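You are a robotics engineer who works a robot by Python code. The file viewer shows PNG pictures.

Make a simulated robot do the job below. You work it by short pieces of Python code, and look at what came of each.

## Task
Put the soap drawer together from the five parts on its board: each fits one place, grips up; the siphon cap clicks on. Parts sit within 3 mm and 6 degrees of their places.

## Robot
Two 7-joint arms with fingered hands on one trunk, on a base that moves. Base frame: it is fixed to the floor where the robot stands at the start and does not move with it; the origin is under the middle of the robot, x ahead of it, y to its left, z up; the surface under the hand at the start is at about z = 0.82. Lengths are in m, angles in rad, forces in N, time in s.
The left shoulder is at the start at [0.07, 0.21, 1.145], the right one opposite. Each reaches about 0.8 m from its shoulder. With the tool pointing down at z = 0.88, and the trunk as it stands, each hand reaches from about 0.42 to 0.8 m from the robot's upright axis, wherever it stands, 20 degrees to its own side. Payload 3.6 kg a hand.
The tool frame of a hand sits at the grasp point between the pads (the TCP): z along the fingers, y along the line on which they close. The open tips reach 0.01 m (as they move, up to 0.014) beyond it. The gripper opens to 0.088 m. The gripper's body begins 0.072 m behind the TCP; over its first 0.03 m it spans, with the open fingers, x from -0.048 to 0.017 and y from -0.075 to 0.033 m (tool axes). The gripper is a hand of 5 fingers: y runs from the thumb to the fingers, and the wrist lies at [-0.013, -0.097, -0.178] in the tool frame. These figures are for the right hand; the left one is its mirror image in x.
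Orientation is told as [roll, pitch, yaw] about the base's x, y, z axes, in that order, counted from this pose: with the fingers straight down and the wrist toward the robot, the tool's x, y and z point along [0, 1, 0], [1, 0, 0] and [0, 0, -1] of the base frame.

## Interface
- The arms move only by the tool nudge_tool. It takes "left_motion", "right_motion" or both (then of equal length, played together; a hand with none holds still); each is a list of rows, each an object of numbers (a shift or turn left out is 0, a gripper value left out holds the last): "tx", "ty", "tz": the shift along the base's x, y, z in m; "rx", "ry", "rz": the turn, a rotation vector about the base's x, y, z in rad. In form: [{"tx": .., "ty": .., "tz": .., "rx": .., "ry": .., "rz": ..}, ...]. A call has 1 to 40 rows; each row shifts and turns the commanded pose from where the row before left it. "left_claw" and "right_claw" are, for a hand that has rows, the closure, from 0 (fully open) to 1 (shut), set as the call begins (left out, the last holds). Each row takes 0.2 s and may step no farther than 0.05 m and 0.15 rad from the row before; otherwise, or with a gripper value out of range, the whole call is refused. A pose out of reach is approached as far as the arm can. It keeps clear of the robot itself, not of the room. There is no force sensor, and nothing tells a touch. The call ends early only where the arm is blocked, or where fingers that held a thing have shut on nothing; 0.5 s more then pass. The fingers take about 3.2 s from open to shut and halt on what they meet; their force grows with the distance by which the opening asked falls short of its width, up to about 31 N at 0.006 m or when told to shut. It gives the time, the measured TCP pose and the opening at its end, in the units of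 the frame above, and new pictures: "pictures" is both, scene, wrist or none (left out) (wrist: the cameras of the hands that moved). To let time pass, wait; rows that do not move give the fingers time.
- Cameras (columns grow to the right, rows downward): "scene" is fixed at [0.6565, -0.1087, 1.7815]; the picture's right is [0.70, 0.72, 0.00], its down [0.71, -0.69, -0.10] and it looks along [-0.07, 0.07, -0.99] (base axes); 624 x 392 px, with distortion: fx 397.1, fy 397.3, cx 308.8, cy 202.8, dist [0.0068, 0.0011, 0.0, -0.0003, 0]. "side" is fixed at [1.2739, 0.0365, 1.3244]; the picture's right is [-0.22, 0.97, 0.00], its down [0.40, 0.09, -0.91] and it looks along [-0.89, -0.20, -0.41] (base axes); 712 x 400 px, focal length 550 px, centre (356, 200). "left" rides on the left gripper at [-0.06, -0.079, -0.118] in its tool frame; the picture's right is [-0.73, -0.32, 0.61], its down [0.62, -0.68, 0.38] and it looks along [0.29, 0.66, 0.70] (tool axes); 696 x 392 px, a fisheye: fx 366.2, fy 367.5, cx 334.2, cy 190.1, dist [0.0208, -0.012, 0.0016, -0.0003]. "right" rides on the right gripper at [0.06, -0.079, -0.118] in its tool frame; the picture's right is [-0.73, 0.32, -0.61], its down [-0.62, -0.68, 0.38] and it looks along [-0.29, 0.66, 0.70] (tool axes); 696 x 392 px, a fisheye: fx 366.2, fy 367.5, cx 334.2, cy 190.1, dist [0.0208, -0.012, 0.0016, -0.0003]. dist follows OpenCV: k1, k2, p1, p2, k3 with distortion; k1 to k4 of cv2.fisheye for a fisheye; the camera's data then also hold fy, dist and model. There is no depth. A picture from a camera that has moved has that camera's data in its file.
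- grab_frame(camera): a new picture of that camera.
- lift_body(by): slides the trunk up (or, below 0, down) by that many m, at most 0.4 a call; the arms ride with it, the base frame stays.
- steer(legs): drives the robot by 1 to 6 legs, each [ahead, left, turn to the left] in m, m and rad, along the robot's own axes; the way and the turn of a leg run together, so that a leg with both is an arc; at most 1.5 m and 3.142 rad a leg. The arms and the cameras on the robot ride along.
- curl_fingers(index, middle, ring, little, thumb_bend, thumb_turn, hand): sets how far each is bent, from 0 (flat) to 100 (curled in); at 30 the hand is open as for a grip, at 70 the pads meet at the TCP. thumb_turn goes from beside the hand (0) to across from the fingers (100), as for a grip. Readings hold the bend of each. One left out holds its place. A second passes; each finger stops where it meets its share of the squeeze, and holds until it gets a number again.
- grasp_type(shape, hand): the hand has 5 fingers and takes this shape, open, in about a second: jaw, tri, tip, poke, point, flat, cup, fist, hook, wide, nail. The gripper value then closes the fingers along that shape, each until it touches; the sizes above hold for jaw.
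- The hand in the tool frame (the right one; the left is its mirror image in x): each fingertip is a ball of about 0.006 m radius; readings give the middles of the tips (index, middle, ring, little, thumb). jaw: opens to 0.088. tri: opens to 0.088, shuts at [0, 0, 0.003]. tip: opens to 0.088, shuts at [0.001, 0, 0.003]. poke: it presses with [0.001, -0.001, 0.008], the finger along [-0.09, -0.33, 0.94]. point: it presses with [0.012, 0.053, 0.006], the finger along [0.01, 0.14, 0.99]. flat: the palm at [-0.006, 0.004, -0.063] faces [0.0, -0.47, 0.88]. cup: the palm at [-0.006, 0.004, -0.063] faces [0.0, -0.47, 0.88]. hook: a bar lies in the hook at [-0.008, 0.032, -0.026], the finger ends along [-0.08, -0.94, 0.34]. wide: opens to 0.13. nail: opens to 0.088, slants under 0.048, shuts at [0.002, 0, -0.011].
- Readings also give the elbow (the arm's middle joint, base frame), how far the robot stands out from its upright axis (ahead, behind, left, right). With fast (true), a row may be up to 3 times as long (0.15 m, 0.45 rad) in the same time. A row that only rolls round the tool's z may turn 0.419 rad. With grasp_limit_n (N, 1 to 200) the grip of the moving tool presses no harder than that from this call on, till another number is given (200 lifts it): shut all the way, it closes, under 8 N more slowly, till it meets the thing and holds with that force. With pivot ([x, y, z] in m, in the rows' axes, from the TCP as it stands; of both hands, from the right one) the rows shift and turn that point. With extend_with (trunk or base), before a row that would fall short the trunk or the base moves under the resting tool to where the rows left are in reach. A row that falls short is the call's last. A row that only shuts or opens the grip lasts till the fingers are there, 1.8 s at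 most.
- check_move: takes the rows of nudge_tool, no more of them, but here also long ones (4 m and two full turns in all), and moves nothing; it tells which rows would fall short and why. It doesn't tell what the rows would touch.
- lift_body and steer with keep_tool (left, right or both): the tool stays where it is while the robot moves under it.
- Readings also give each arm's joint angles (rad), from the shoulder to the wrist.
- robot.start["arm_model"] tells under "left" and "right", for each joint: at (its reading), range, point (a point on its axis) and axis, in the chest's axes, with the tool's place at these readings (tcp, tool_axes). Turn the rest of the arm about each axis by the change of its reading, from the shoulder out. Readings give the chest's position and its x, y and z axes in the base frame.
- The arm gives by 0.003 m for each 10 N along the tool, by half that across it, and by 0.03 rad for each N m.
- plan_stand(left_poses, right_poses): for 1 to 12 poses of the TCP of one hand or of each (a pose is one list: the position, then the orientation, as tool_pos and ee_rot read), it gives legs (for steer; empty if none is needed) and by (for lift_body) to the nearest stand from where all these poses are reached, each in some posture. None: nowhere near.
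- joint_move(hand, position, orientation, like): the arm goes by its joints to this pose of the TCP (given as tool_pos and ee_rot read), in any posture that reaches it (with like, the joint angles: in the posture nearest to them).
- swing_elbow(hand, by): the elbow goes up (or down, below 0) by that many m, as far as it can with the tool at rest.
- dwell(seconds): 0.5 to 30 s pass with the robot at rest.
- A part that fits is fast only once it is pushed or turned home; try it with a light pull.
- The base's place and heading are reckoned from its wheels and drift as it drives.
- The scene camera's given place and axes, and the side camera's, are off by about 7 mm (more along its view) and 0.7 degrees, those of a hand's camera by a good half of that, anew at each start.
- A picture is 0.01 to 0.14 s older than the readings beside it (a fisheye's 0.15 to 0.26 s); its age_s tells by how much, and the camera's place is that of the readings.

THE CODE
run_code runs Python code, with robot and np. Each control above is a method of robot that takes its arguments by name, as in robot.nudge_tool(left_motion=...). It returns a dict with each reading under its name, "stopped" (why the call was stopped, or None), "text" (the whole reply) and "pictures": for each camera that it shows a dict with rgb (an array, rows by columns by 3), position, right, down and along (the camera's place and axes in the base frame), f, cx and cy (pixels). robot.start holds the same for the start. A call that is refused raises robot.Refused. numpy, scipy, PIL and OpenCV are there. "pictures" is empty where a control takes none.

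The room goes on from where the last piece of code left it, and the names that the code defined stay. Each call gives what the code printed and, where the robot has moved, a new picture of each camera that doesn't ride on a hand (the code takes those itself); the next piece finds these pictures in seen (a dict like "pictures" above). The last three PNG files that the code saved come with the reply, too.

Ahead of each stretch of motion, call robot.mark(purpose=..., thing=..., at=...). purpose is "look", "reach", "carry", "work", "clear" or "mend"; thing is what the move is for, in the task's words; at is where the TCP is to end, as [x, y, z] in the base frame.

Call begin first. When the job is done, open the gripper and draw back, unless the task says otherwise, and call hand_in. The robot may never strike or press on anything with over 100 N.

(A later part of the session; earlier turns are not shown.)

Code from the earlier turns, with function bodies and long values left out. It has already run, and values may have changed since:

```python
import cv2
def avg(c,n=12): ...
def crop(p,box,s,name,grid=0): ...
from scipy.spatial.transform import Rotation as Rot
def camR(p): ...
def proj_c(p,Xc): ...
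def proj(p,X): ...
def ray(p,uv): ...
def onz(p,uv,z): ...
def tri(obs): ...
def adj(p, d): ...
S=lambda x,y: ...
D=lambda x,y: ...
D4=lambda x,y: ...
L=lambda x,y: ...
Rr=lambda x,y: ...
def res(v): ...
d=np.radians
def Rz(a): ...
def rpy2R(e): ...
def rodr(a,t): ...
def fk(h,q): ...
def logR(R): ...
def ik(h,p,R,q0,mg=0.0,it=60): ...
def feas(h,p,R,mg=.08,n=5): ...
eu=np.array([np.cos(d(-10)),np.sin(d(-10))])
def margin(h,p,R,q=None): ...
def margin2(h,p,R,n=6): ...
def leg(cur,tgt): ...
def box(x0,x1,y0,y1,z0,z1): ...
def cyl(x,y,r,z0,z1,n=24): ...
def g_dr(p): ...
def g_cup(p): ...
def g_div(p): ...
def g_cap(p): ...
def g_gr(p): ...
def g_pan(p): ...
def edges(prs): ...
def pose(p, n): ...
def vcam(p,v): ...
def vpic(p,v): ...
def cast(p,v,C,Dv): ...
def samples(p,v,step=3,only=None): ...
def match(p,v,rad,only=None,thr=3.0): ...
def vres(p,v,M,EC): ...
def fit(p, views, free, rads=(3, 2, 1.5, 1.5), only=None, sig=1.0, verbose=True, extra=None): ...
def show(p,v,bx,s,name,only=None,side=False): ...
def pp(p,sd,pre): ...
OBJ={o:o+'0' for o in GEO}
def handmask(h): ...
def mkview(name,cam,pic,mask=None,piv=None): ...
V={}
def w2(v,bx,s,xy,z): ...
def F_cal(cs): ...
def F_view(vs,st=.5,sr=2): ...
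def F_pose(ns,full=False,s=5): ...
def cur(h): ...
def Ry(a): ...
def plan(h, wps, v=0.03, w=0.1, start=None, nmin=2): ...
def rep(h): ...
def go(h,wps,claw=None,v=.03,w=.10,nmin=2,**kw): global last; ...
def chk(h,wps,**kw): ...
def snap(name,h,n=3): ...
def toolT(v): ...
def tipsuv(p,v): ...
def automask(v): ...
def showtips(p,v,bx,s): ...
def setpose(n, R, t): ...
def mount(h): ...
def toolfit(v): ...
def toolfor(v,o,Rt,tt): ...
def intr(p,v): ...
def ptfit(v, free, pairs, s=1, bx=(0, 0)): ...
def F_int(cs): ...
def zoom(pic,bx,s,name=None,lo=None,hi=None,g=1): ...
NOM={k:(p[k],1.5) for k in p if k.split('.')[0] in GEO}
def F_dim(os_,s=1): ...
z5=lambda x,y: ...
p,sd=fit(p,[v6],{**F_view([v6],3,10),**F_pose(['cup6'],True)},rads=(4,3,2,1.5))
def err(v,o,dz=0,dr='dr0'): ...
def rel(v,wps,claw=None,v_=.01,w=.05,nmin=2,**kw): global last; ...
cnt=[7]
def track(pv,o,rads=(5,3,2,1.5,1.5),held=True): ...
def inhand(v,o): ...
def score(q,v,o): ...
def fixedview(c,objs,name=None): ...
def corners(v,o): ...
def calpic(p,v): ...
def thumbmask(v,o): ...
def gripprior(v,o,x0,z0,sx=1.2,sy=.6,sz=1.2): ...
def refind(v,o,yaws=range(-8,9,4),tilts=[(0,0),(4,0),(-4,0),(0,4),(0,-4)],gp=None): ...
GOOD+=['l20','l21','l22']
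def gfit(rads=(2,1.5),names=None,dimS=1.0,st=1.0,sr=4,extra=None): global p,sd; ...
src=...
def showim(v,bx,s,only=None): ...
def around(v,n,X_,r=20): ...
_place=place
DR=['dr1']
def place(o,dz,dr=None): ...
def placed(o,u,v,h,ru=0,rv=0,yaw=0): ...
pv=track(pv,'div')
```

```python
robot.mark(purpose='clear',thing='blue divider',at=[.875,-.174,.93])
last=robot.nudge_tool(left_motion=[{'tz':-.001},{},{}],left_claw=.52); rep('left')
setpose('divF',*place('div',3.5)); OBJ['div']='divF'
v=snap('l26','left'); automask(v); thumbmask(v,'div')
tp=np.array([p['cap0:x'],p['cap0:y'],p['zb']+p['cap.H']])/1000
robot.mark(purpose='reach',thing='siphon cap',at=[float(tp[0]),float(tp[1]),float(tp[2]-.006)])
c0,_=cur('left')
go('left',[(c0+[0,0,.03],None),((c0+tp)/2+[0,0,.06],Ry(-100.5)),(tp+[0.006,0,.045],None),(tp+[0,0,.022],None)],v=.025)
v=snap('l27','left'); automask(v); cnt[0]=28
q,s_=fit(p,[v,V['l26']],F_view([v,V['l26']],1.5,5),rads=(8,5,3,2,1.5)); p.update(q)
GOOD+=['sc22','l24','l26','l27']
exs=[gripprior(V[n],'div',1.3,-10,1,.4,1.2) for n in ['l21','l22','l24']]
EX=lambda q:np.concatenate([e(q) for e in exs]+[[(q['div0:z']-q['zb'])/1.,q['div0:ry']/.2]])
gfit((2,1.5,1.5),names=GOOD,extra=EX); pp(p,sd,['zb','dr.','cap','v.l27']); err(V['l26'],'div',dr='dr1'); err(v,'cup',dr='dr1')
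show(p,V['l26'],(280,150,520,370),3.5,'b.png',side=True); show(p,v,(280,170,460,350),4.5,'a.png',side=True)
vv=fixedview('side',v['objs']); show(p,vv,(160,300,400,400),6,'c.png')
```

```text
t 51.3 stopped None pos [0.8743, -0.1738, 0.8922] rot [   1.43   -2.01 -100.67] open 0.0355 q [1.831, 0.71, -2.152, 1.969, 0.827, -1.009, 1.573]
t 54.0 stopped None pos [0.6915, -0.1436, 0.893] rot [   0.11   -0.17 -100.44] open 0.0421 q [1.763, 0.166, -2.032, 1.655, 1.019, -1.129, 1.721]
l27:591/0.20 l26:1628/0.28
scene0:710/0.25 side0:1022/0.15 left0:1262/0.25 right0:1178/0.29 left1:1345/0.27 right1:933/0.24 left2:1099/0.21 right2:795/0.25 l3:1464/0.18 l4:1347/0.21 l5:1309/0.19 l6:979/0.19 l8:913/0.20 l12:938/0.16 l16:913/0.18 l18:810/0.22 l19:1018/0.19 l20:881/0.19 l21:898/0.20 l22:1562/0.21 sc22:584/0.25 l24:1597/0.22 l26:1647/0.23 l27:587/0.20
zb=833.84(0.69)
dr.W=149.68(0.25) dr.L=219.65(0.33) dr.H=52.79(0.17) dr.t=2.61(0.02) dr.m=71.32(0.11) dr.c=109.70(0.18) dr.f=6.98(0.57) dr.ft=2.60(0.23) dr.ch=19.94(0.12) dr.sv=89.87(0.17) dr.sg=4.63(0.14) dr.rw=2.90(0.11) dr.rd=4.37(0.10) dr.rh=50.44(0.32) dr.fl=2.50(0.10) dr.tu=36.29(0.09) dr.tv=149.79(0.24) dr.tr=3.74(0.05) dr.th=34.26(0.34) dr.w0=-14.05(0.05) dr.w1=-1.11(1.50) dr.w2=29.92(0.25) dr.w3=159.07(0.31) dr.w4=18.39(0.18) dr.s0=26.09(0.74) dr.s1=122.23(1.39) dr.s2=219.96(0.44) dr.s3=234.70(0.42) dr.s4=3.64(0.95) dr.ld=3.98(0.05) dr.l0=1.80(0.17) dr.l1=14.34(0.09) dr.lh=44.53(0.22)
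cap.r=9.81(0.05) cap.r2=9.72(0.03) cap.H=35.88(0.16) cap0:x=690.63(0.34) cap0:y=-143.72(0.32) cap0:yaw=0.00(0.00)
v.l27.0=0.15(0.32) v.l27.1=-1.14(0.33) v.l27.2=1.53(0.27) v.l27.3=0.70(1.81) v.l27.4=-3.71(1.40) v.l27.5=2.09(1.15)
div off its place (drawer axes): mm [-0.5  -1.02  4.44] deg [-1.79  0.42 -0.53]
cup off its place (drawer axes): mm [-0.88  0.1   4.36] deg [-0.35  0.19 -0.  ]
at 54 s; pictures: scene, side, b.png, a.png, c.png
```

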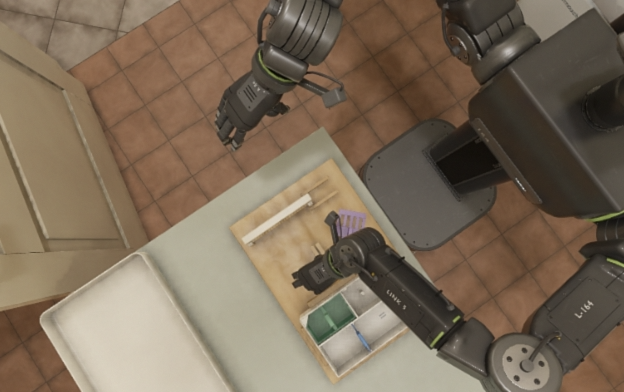

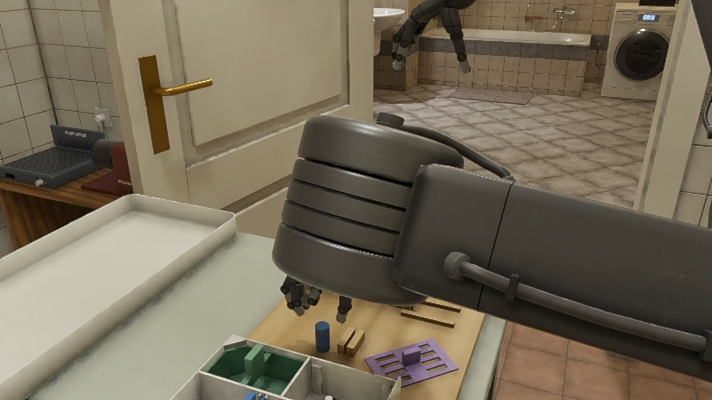

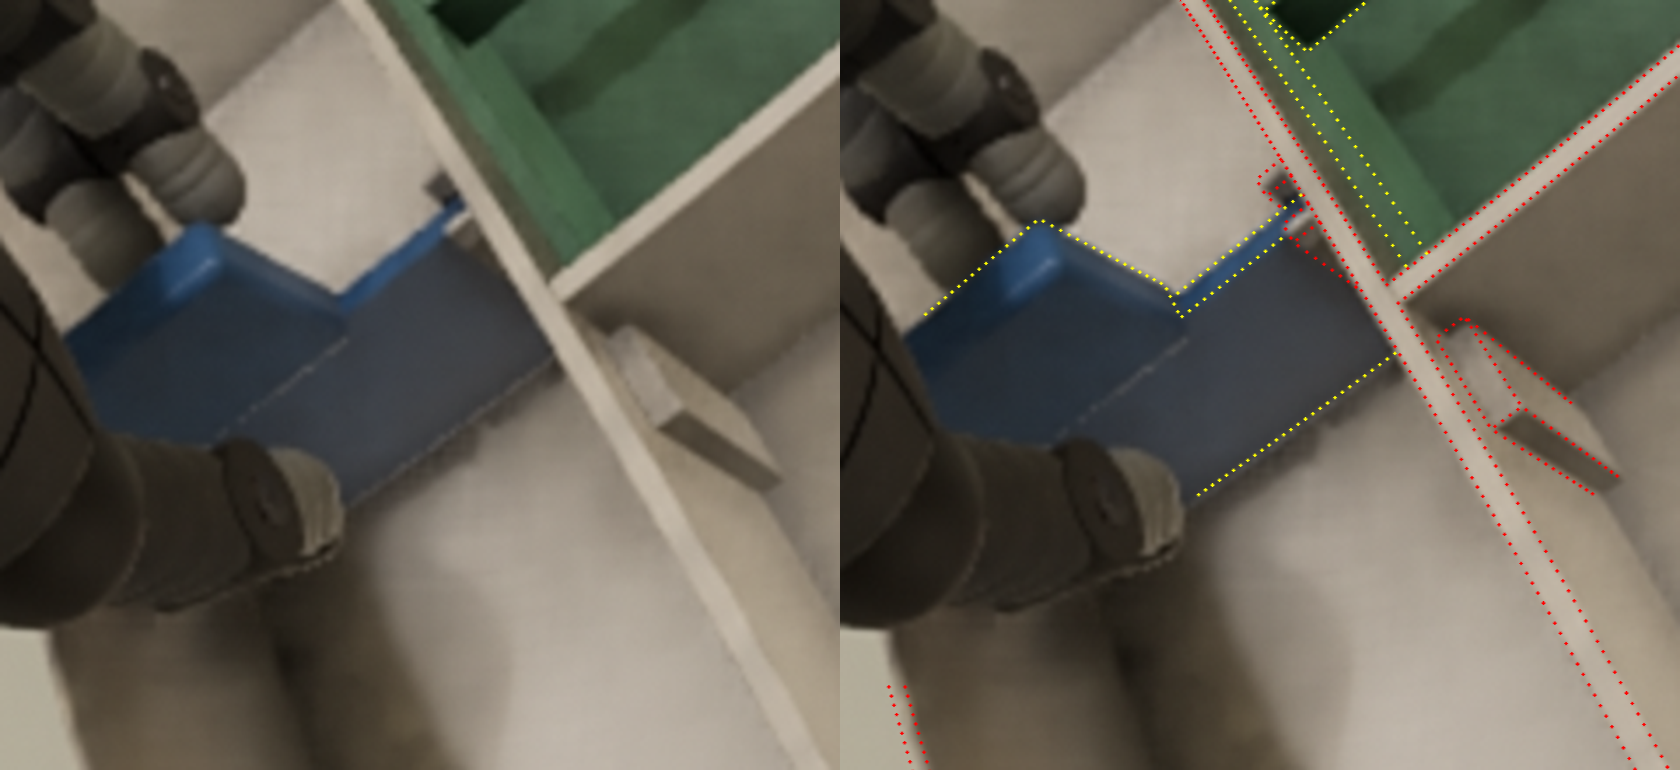

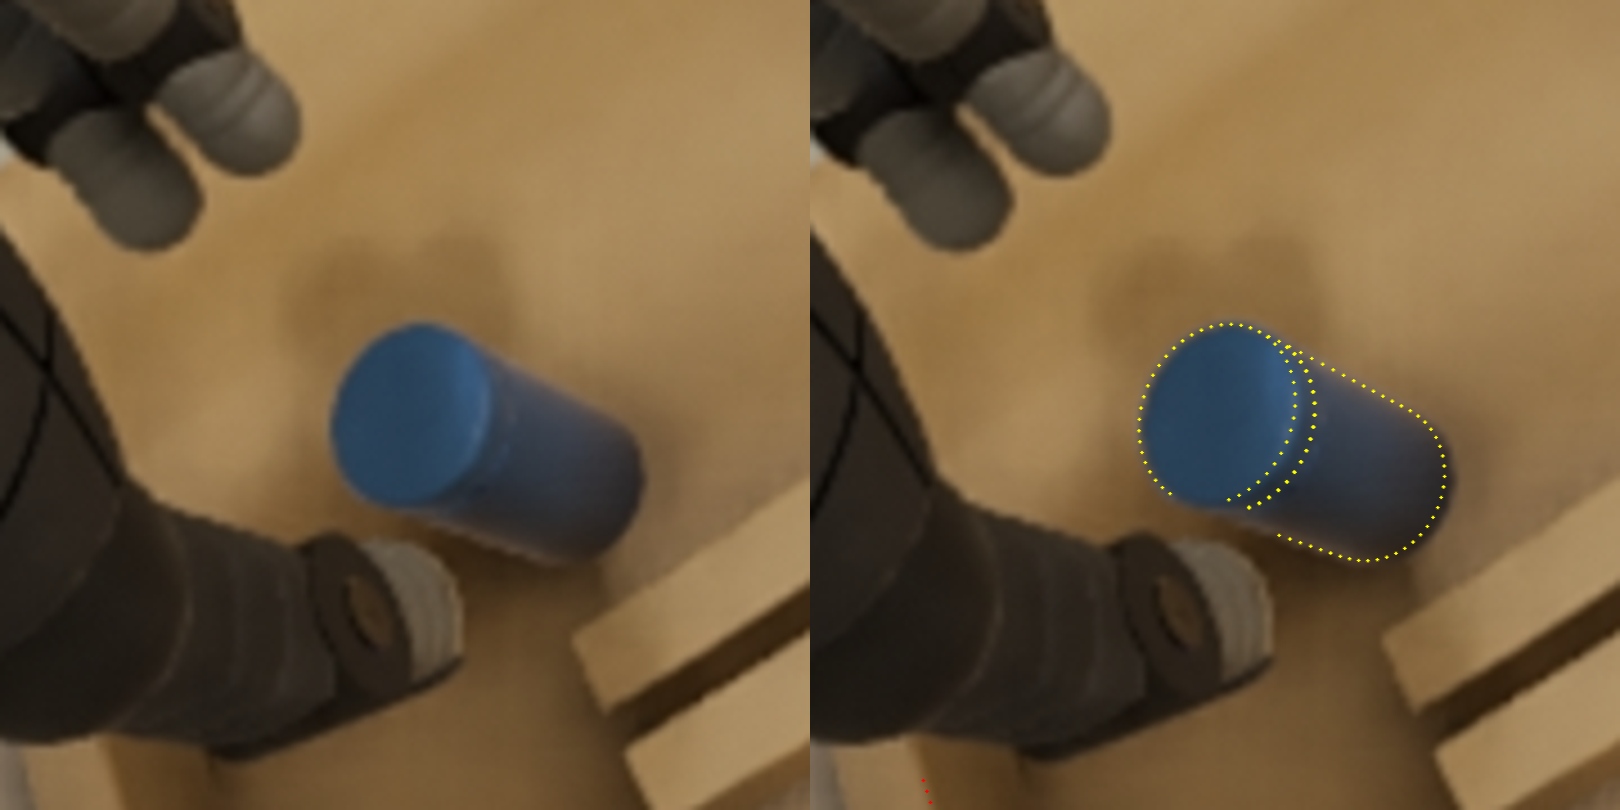

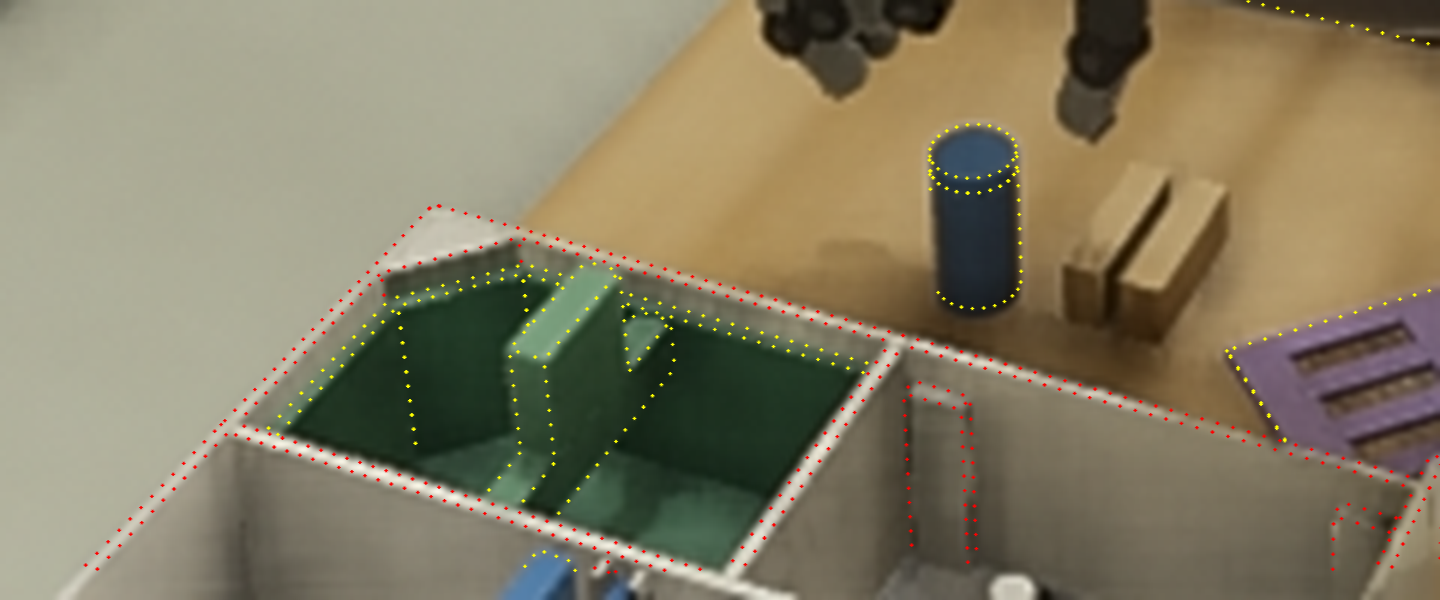

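```python
p['cap0:z']=p['zb']-2; p['cap.H']+=2; NOM['cap.H']=(38,2); p['cap0:rx']=0.; p['cap0:ry']=0.
EX=lambda q:np.concatenate([e(q) for e in exs]+[[(q['div0:z']-q['zb'])/1.,q['div0:ry']/.2,q['cap0:rx']/.1,q['cap0:ry']/.1]])
gfit((3,2,1.5),names=GOOD,extra=EX); pp(p,sd,['zb','cap','v.l27'])
tp=np.array([p['cap0:x'],p['cap0:y'],p['cap0:z']+p['cap.H']])/1000; tR=Ry(-100.5)
rel(V['l27'],[(tp+tR@[0,-.0005,.007],tR)],v_=.010)
v=snap('l28','left'); automask(v); q,s_=fit(p,[v],F_view([v],1.5,5),rads=(8,5,3,2,1.5)); p.update(q); inhand(v,'cap')
Rh,th=toolfit(v); off=Rh.T@(tp-th); cnt[0]=29
if abs(off[0])<.002 and abs(off[1]-.0005)<.002:
    last=robot.nudge_tool(left_motion=[{}],left_claw=1.0,grasp_limit_n=8); rep('left')
    pv=track(v,'cap'); thumbmask(pv,'cap'); refind(pv,'cap',yaws=[0],gp=(0,off[2]*1000,1.5,1.5,.7)); show(p,pv,(260,160,440,340),4.5,'a.png',side=True)
    vv=fixedview('side',pv['objs']); show(p,vv,(280,285,370,365),8,'c.png',side=True)
```

```text
scene0:705/0.25 side0:1003/0.14 left0:1250/0.25 right0:1172/0.28 left1:1359/0.27 right1:927/0.23 left2:1090/0.21 right2:777/0.23 l3:1448/0.19 l4:1351/0.21 l5:1316/0.19 l6:969/0.18 l8:890/0.19 l12:934/0.15 l16:903/0.17 l18:821/0.22 l19:1018/0.19 l20:882/0.18 l21:905/0.20 l22:1553/0.21 sc22:584/0.26 l24:1584/0.22 l26:1648/0.22 l27:595/0.21
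zb=833.92(0.68)
cap.r=9.79(0.05) cap.r2=9.72(0.03) cap.H=38.68(0.25) cap0:x=690.61(0.34) cap0:y=-143.75(0.33) cap0:yaw=0.00(0.00) cap0:z=830.94(0.71) cap0:rx=0.04(0.08) cap0:ry=-0.02(0.09)
v.l27.0=0.12(0.31) v.l27.1=-1.12(0.33) v.l27.2=1.58(0.27) v.l27.3=0.55(1.79) v.l27.4=-3.65(1.38) v.l27.5=2.40(1.15)
t 55.2 stopped None pos [0.69, -0.145, 0.8618] rot [  -0.11    0.23 -101.01] open 0.0421 q [1.695, 0.152, -2.054, 1.616, 0.958, -1.098, 1.738]
l28:356/0.19
l28 top in tool [ 0.5 -0.1 -6. ] up axis [-0.002 -0.003 -1.   ] x axis deg -10.8 [ -7.7  27.1   3.    6.9  26.1   3.2  -0.5 -28.3   3.1] [51.0, 51.0, 95.0, 97.0, 51.0, 100.0]
t 57.5 stopped None pos [0.69, -0.145, 0.8618] rot [  -0.23    0.23 -101.01] open 0.0123 q [1.693, 0.152, -2.053, 1.616, 0.956, -1.098, 1.738]
l29:281/0.16
v.l29.0=-1.06(0.14) v.l29.1=1.75(0.13) v.l29.2=-0.47(0.09) v.l29.3=-2.85(2.14) v.l29.4=-2.82(1.69) v.l29.5=4.37(0.88)
cap29:x=690.75(0.96) cap29:y=-145.70(2.16) cap29:z=829.34(3.93) cap29:rx=-0.30(2.94) cap29:ry=1.46(1.80) cap29:yaw=0.03(0.00)
cap off its place (drawer axes): mm [-114.01  -64.6    -4.58] deg [-0.44  1.42 10.41]
l29:311/0.19
score 27 sd {'x': 0.34, 'y': 0.49, 'z': 0.65, 'rx': 1.06, 'ry': 0.66}
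cap off its place (drawer axes): mm [-114.03  -64.48   -4.4 ] deg [-0.47  0.21 10.42]
l29 top in tool [ 1.7  1.5 -6.5] up axis [ 0.002 -0.009 -1.   ] x axis deg -10.8 [ -7.8  10.8   2.9   6.8  11.6   3.    0.  -13.    2.5] [65.0, 64.0, 99.0, 100.0, 64.0, 100.0]
at 57 s; pictures: scene, side, a.png, c.png
```

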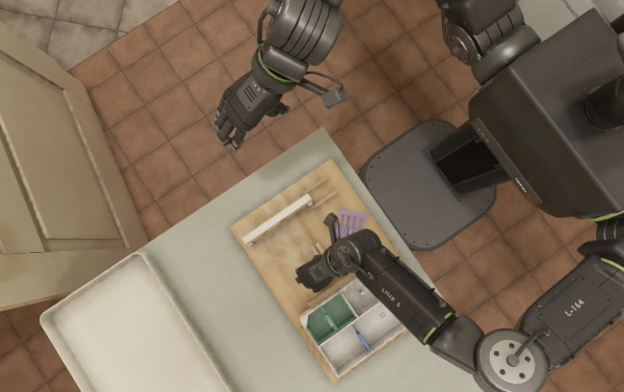

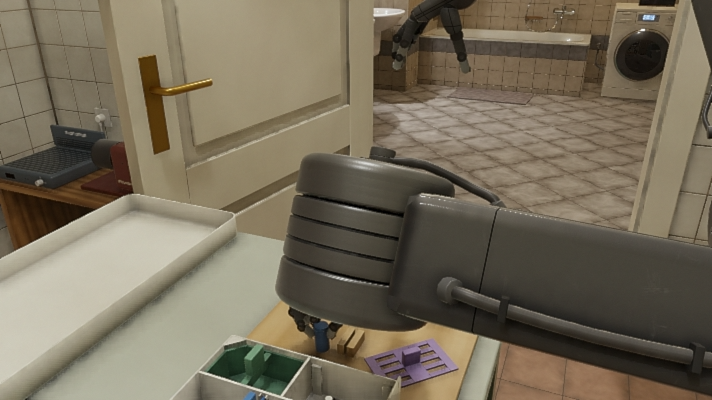

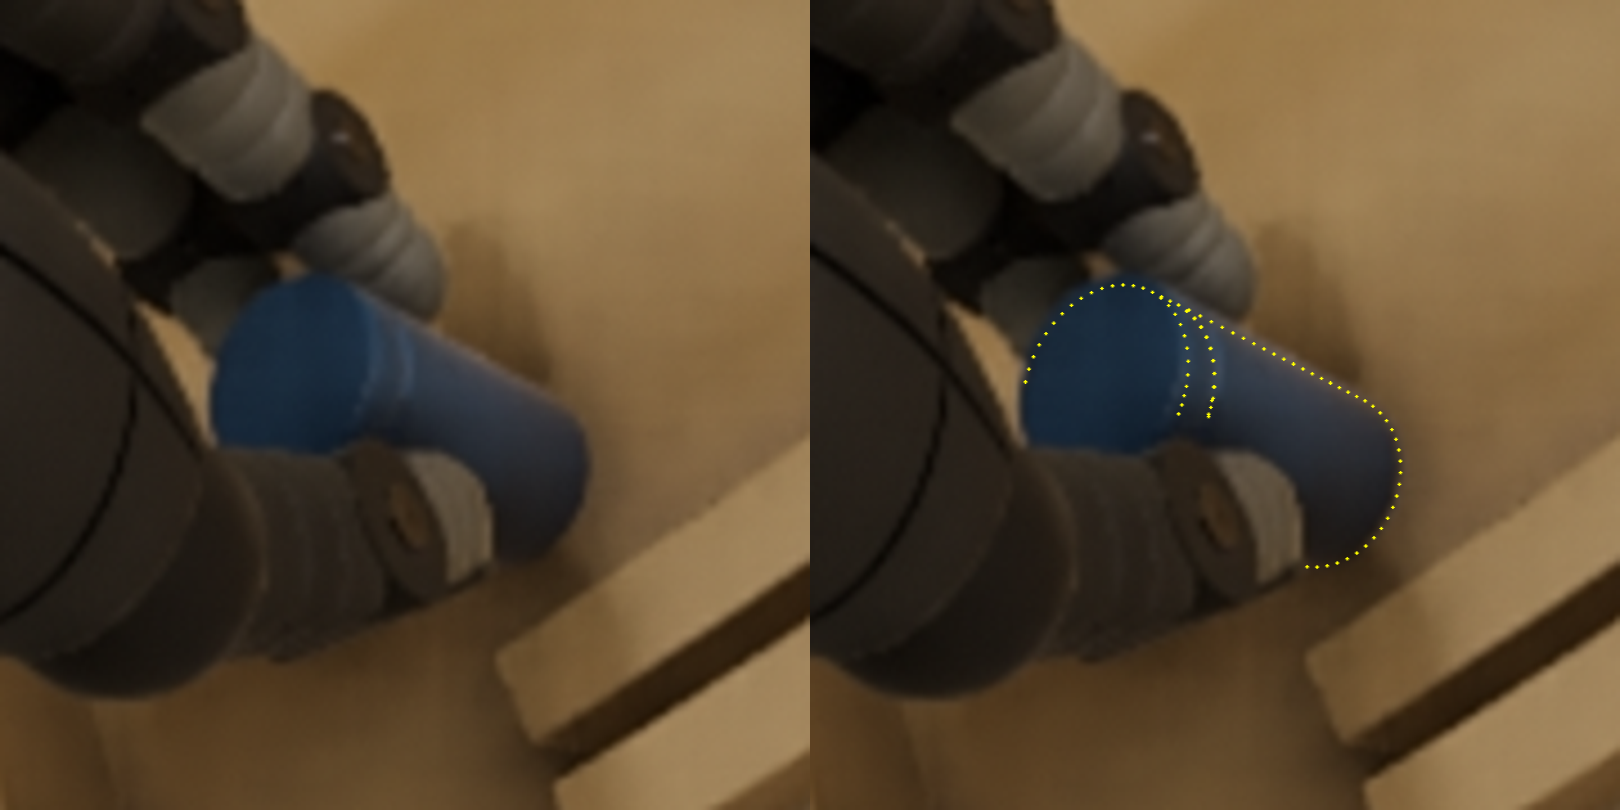

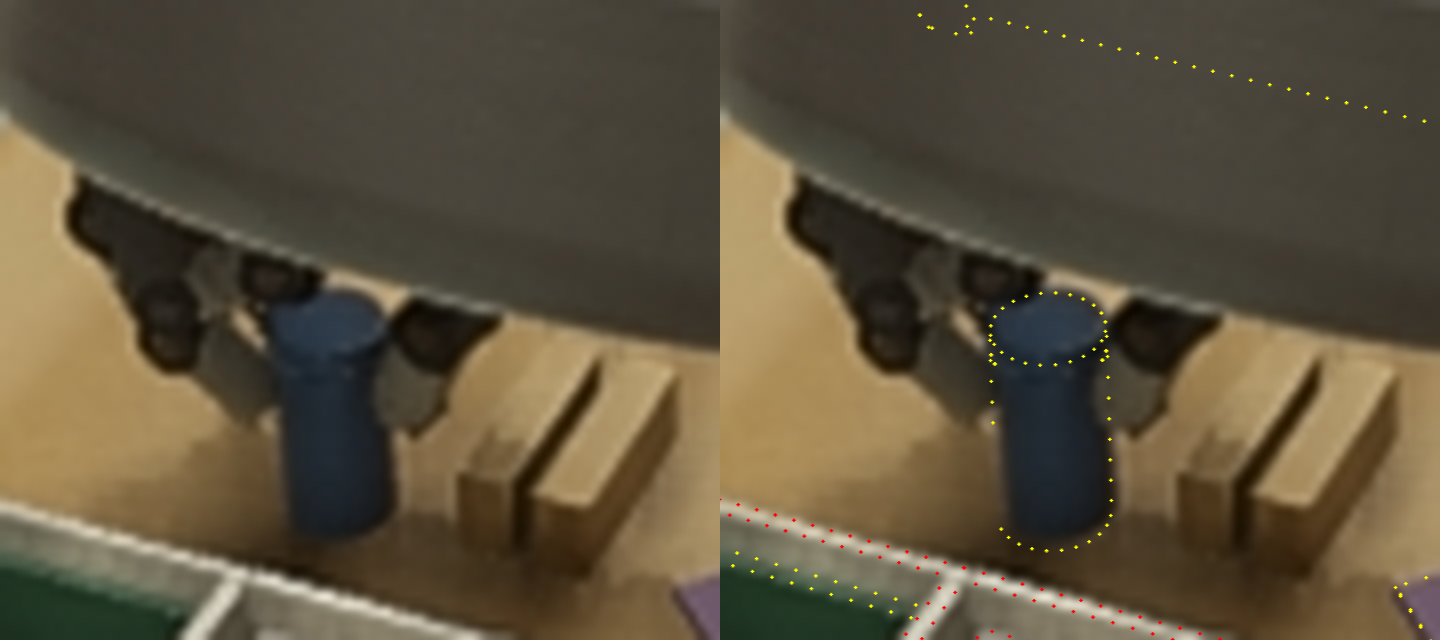

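```python
src=src.replace("        pk&=(pr[:,4:,1]-pr[:,:-4,1])*m['pol'][:,None]>=0\n","""        if o=='cap':
            ch=(pr[...,0]-pr[...,2])/(pr[...,0]+pr[...,2]+.004); dch=(ch[:,4:]-ch[:,:-4])*m['pol'][:,None]
            pk&=np.where(m['sil'][:,None],dch>.02,False); G=G*2
        else: pk&=(pr[:,4:,1]-pr[:,:-4,1])*m['pol'][:,None]>=0
""")
src=src.replace("            ok&=(sil&(o1!=o2))|","            ok&=(sil&(o1!=o2))|(o!='cap')&")
exec(src)
vv['name']='sd29'; m=np.zeros((400,712),np.uint8); cv2.fillPoly(m,[np.array([(270,150),(712,150),(712,400),(600,365),(430,333),(380,335),(340,330),(333,322),(312,318),(305,338),(270,300)])],1); vv['mask']=m>0; V['sd29']=vv
for n in ['l27','l28']: thumbmask(V[n],'cap')
GOOD+=['l28','l29','sd29']
R,t=pose(p,'cap0'); Z=Rot.from_rotvec(np.r_[eu,0]*d(3)).as_matrix(); setpose('cap29',Z,t+[0,0,.5])
gfit((3,2,1.5,1.5),names=GOOD,extra=EX); pp(p,sd,['zb','cap','v.l29']); inhand(V['l28'],'cap'); inhand(pv,'cap')
show(p,pv,(260,160,440,340),4.5,'a.png',side=True); show(p,vv,(280,285,370,365),8,'c.png',side=True)
```

```text
scene0:720/0.25 side0:997/0.14 left0:1230/0.25 right0:1160/0.28 left1:1365/0.27 right1:904/0.23 left2:1081/0.21 right2:771/0.24 l3:1424/0.18 l4:1302/0.20 l5:1253/0.17 l6:956/0.17 l8:868/0.18 l12:924/0.16 l16:870/0.17 l18:740/0.21 l19:1006/0.19 l20:880/0.17 l21:904/0.18 l22:1533/0.21 sc22:595/0.25 l24:1573/0.21 l26:1619/0.21 l27:594/0.19 l28:327/0.15 l29:308/0.16 sd29:619/0.12
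zb=834.03(0.67)
cap.r=9.85(0.06) cap.r2=10.07(0.05) cap.H=37.91(0.26) cap0:x=690.88(0.33) cap0:y=-143.87(0.32) cap0:yaw=0.00(0.00) cap0:z=831.04(0.70) cap0:rx=0.02(0.09) cap0:ry=0.01(0.09) cap29:x=690.30(0.40) cap29:y=-144.66(0.48) cap29:z=831.52(0.80) cap29:rx=0.94(0.79) cap29:ry=0.25(0.54) cap29:yaw=0.00(0.00)
v.l29.0=-0.80(0.31) v.l29.1=1.42(0.31) v.l29.2=-0.55(0.27) v.l29.3=-1.33(2.20) v.l29.4=-0.52(1.80) v.l29.5=3.22(1.25)
l28 top in tool [ 0.6 -0.2 -5.4] up axis [-0.003 -0.004 -1.   ] x axis deg -10.8 [ -7.7  27.1   3.    6.9  26.1   3.2  -0.5 -28.3   3.1] [51.0, 51.0, 95.0, 97.0, 51.0, 100.0]
l29 top in tool [ 0.8  1.3 -7.8] up axis [ 0.003  0.013 -1.   ] x axis deg -10.8 [ -7.8  10.8   2.9   6.8  11.6   3.    0.  -13.    2.5] [65.0, 64.0, 99.0, 100.0, 64.0, 100.0]
at 57 s; pictures: a.png, c.png
```

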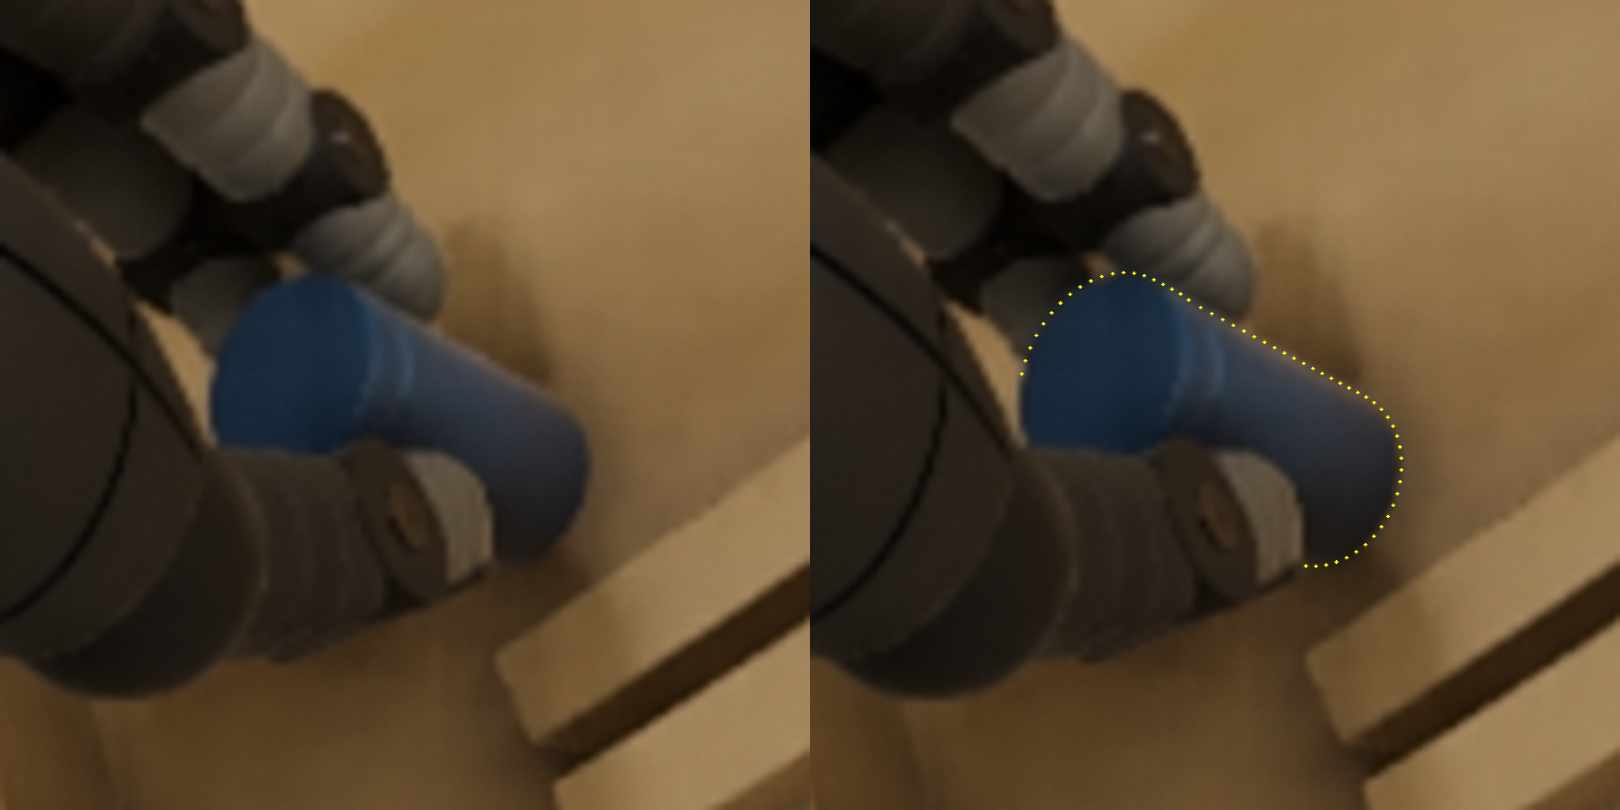

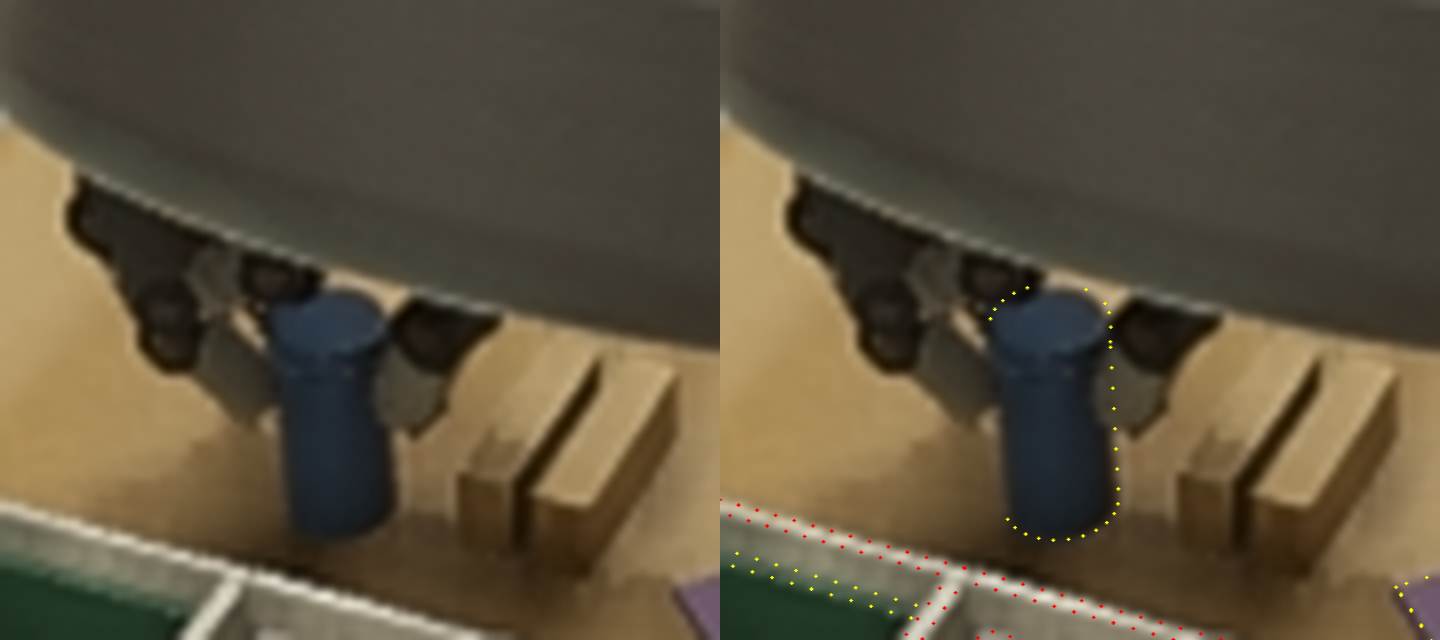

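```python
def captarget(v,u,v_,h):
    _,t=placed('cap',u,v_,h); return toolfor(v,'cap',Rz(d(p[v['objs']['cap']+':yaw'])),t)
tp,tR=captarget(pv,0,0,44); Rh,th=toolfit(pv)
robot.mark(purpose='carry',thing='siphon cap',at=[float(tp[0]),float(tp[1]),.87])
rel(pv,[(th+[.003,0,.04],None),(th+[.025,.008,.074],None),(tp+[-.012,-.004,.026],tR),(tp,tR)],v_=.02,w=.1)
pv=track(pv,'cap'); thumbmask(pv,'cap'); refind(pv,'cap',yaws=[0],gp=(.7,-7.8,.7,2,.4)); show(p,pv,(230,100,696,392),3.5,'a.png')
```

```text
t 60.3 stopped None pos [0.8143, -0.1011, 0.9074] rot [   0.23   -0.74 -100.96] open 0.0111 q [1.871, 0.555, -2.114, 2.14, 0.867, -1.176, 1.806]
l30:848/0.31
v.l30.0=-0.46(0.06) v.l30.1=0.13(0.08) v.l30.2=1.25(0.10) v.l30.3=-0.17(0.98) v.l30.4=3.41(0.84) v.l30.5=2.38(0.47)
cap30:x=815.53(0.72) cap30:y=-103.28(2.04) cap30:z=877.09(3.23) cap30:rx=2.00(4.28) cap30:ry=-1.30(1.77) cap30:yaw=-0.10(0.00)
cap off its place (drawer axes): mm [ 0.96 -0.36 43.06] deg [ 2.11 -1.12 10.24]
l30:878/0.30
score 41 sd {'x': 0.2, 'y': 0.31, 'z': 0.37, 'rx': 0.82, 'ry': 0.52}
cap off its place (drawer axes): mm [ 0.62  0.02 43.95] deg [ 0.92  0.15 10.12]
l30 top in tool [ 1.   1.4 -7.9] up axis [ 0.005  0.027 -1.   ] x axis deg -10.7 [ -7.1  10.7   2.9   6.8  11.6   3.   -0.8 -12.5   3.2] [65.0, 65.0, 100.0, 100.0, 65.0, 100.0]
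at 60 s; pictures: scene, side, a.png
```

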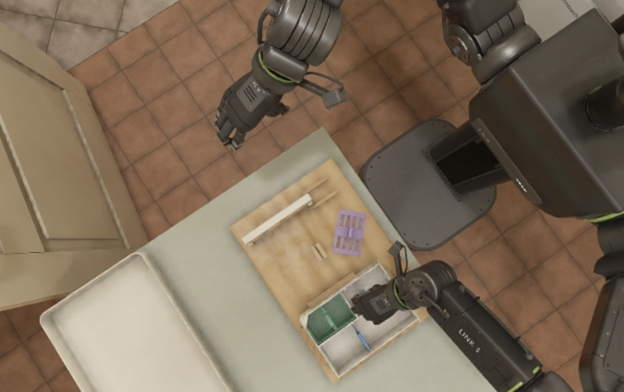

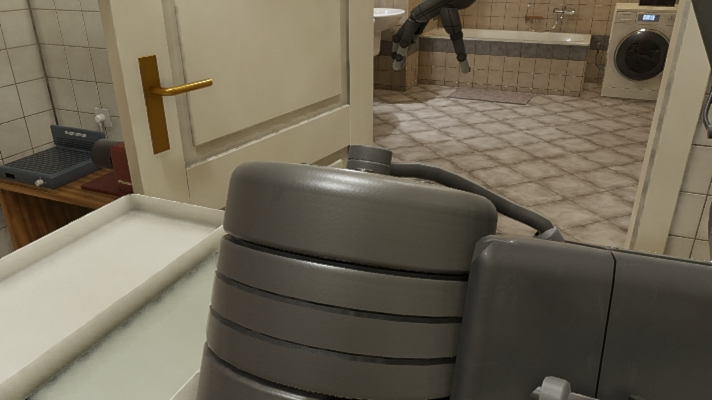

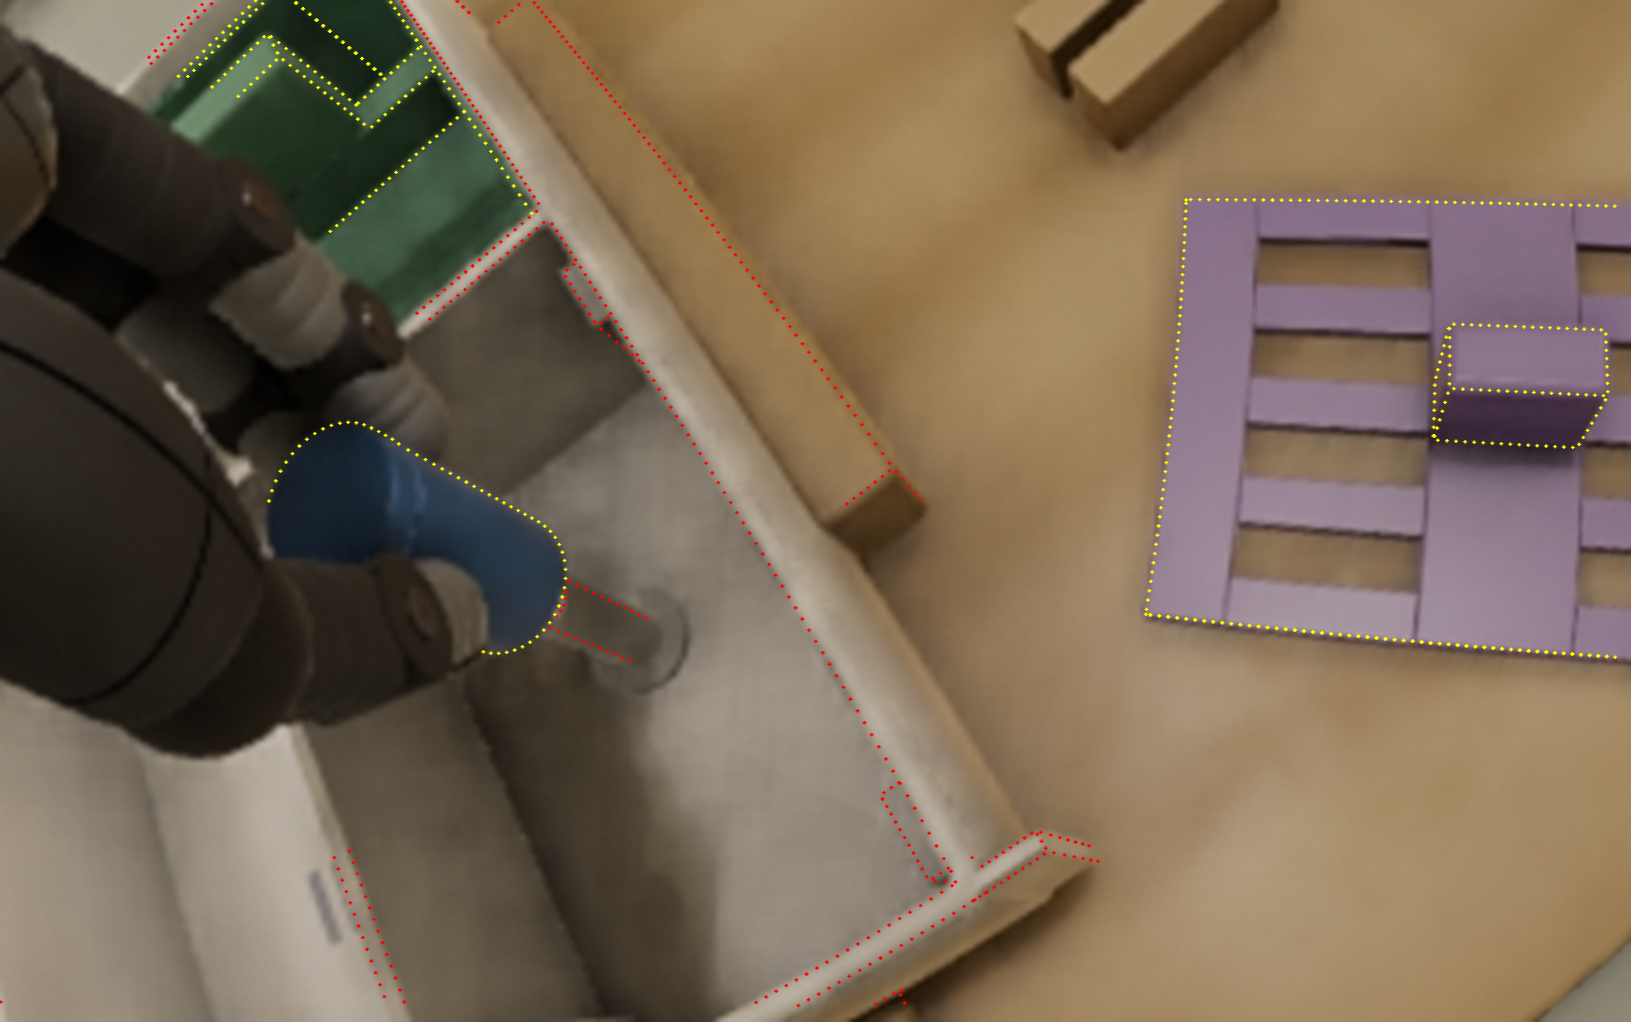

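```python
GOOD+=['l30']; v30=pv
rel(pv,[captarget(pv,0,0,37),captarget(pv,0,0,28)],v_=.003)
pv=track(pv,'cap'); thumbmask(pv,'cap'); refind(pv,'cap',yaws=[0],gp=(.7,-7.8,.7,2,1.5)); show(p,pv,(280,170,480,350),4,'a.png',side=True)
```

```text
t 61.8 stopped None pos [0.8125, -0.1008, 0.8921] rot [   0.63   -1.72 -101.07] open 0.011 q [1.829, 0.541, -2.128, 2.138, 0.794, -1.19, 1.845]
l31:846/0.28
v.l31.0=0.52(0.05) v.l31.1=-0.25(0.06) v.l31.2=0.31(0.10) v.l31.3=1.66(0.90) v.l31.4=1.38(0.85) v.l31.5=2.29(0.46)
cap31:x=815.08(0.88) cap31:y=-103.02(2.29) cap31:z=862.01(3.63) cap31:rx=-0.06(4.54) cap31:ry=-0.38(2.07) cap31:yaw=-0.22(0.00)
cap off its place (drawer axes): mm [ 0.47 -0.19 27.99] deg [-0.02 -0.38 10.12]
l31:875/0.29
score 44 sd {'x': 0.26, 'y': 0.51, 'z': 0.87, 'rx': 1.01, 'ry': 0.54}
cap off its place (drawer axes): mm [ 0.19 -0.01 28.67] deg [-1.42 -0.43 10.11]
l31 top in tool [ 0.5  0.8 -8. ] up axis [-0.002  0.008 -1.   ] x axis deg -10.7 [ -7.1  10.7   2.9   6.8  11.6   3.   -0.8 -12.5   3.2] [65.0, 65.0, 100.0, 100.0, 65.0, 100.0]
at 62 s; pictures: scene, side, a.png
```

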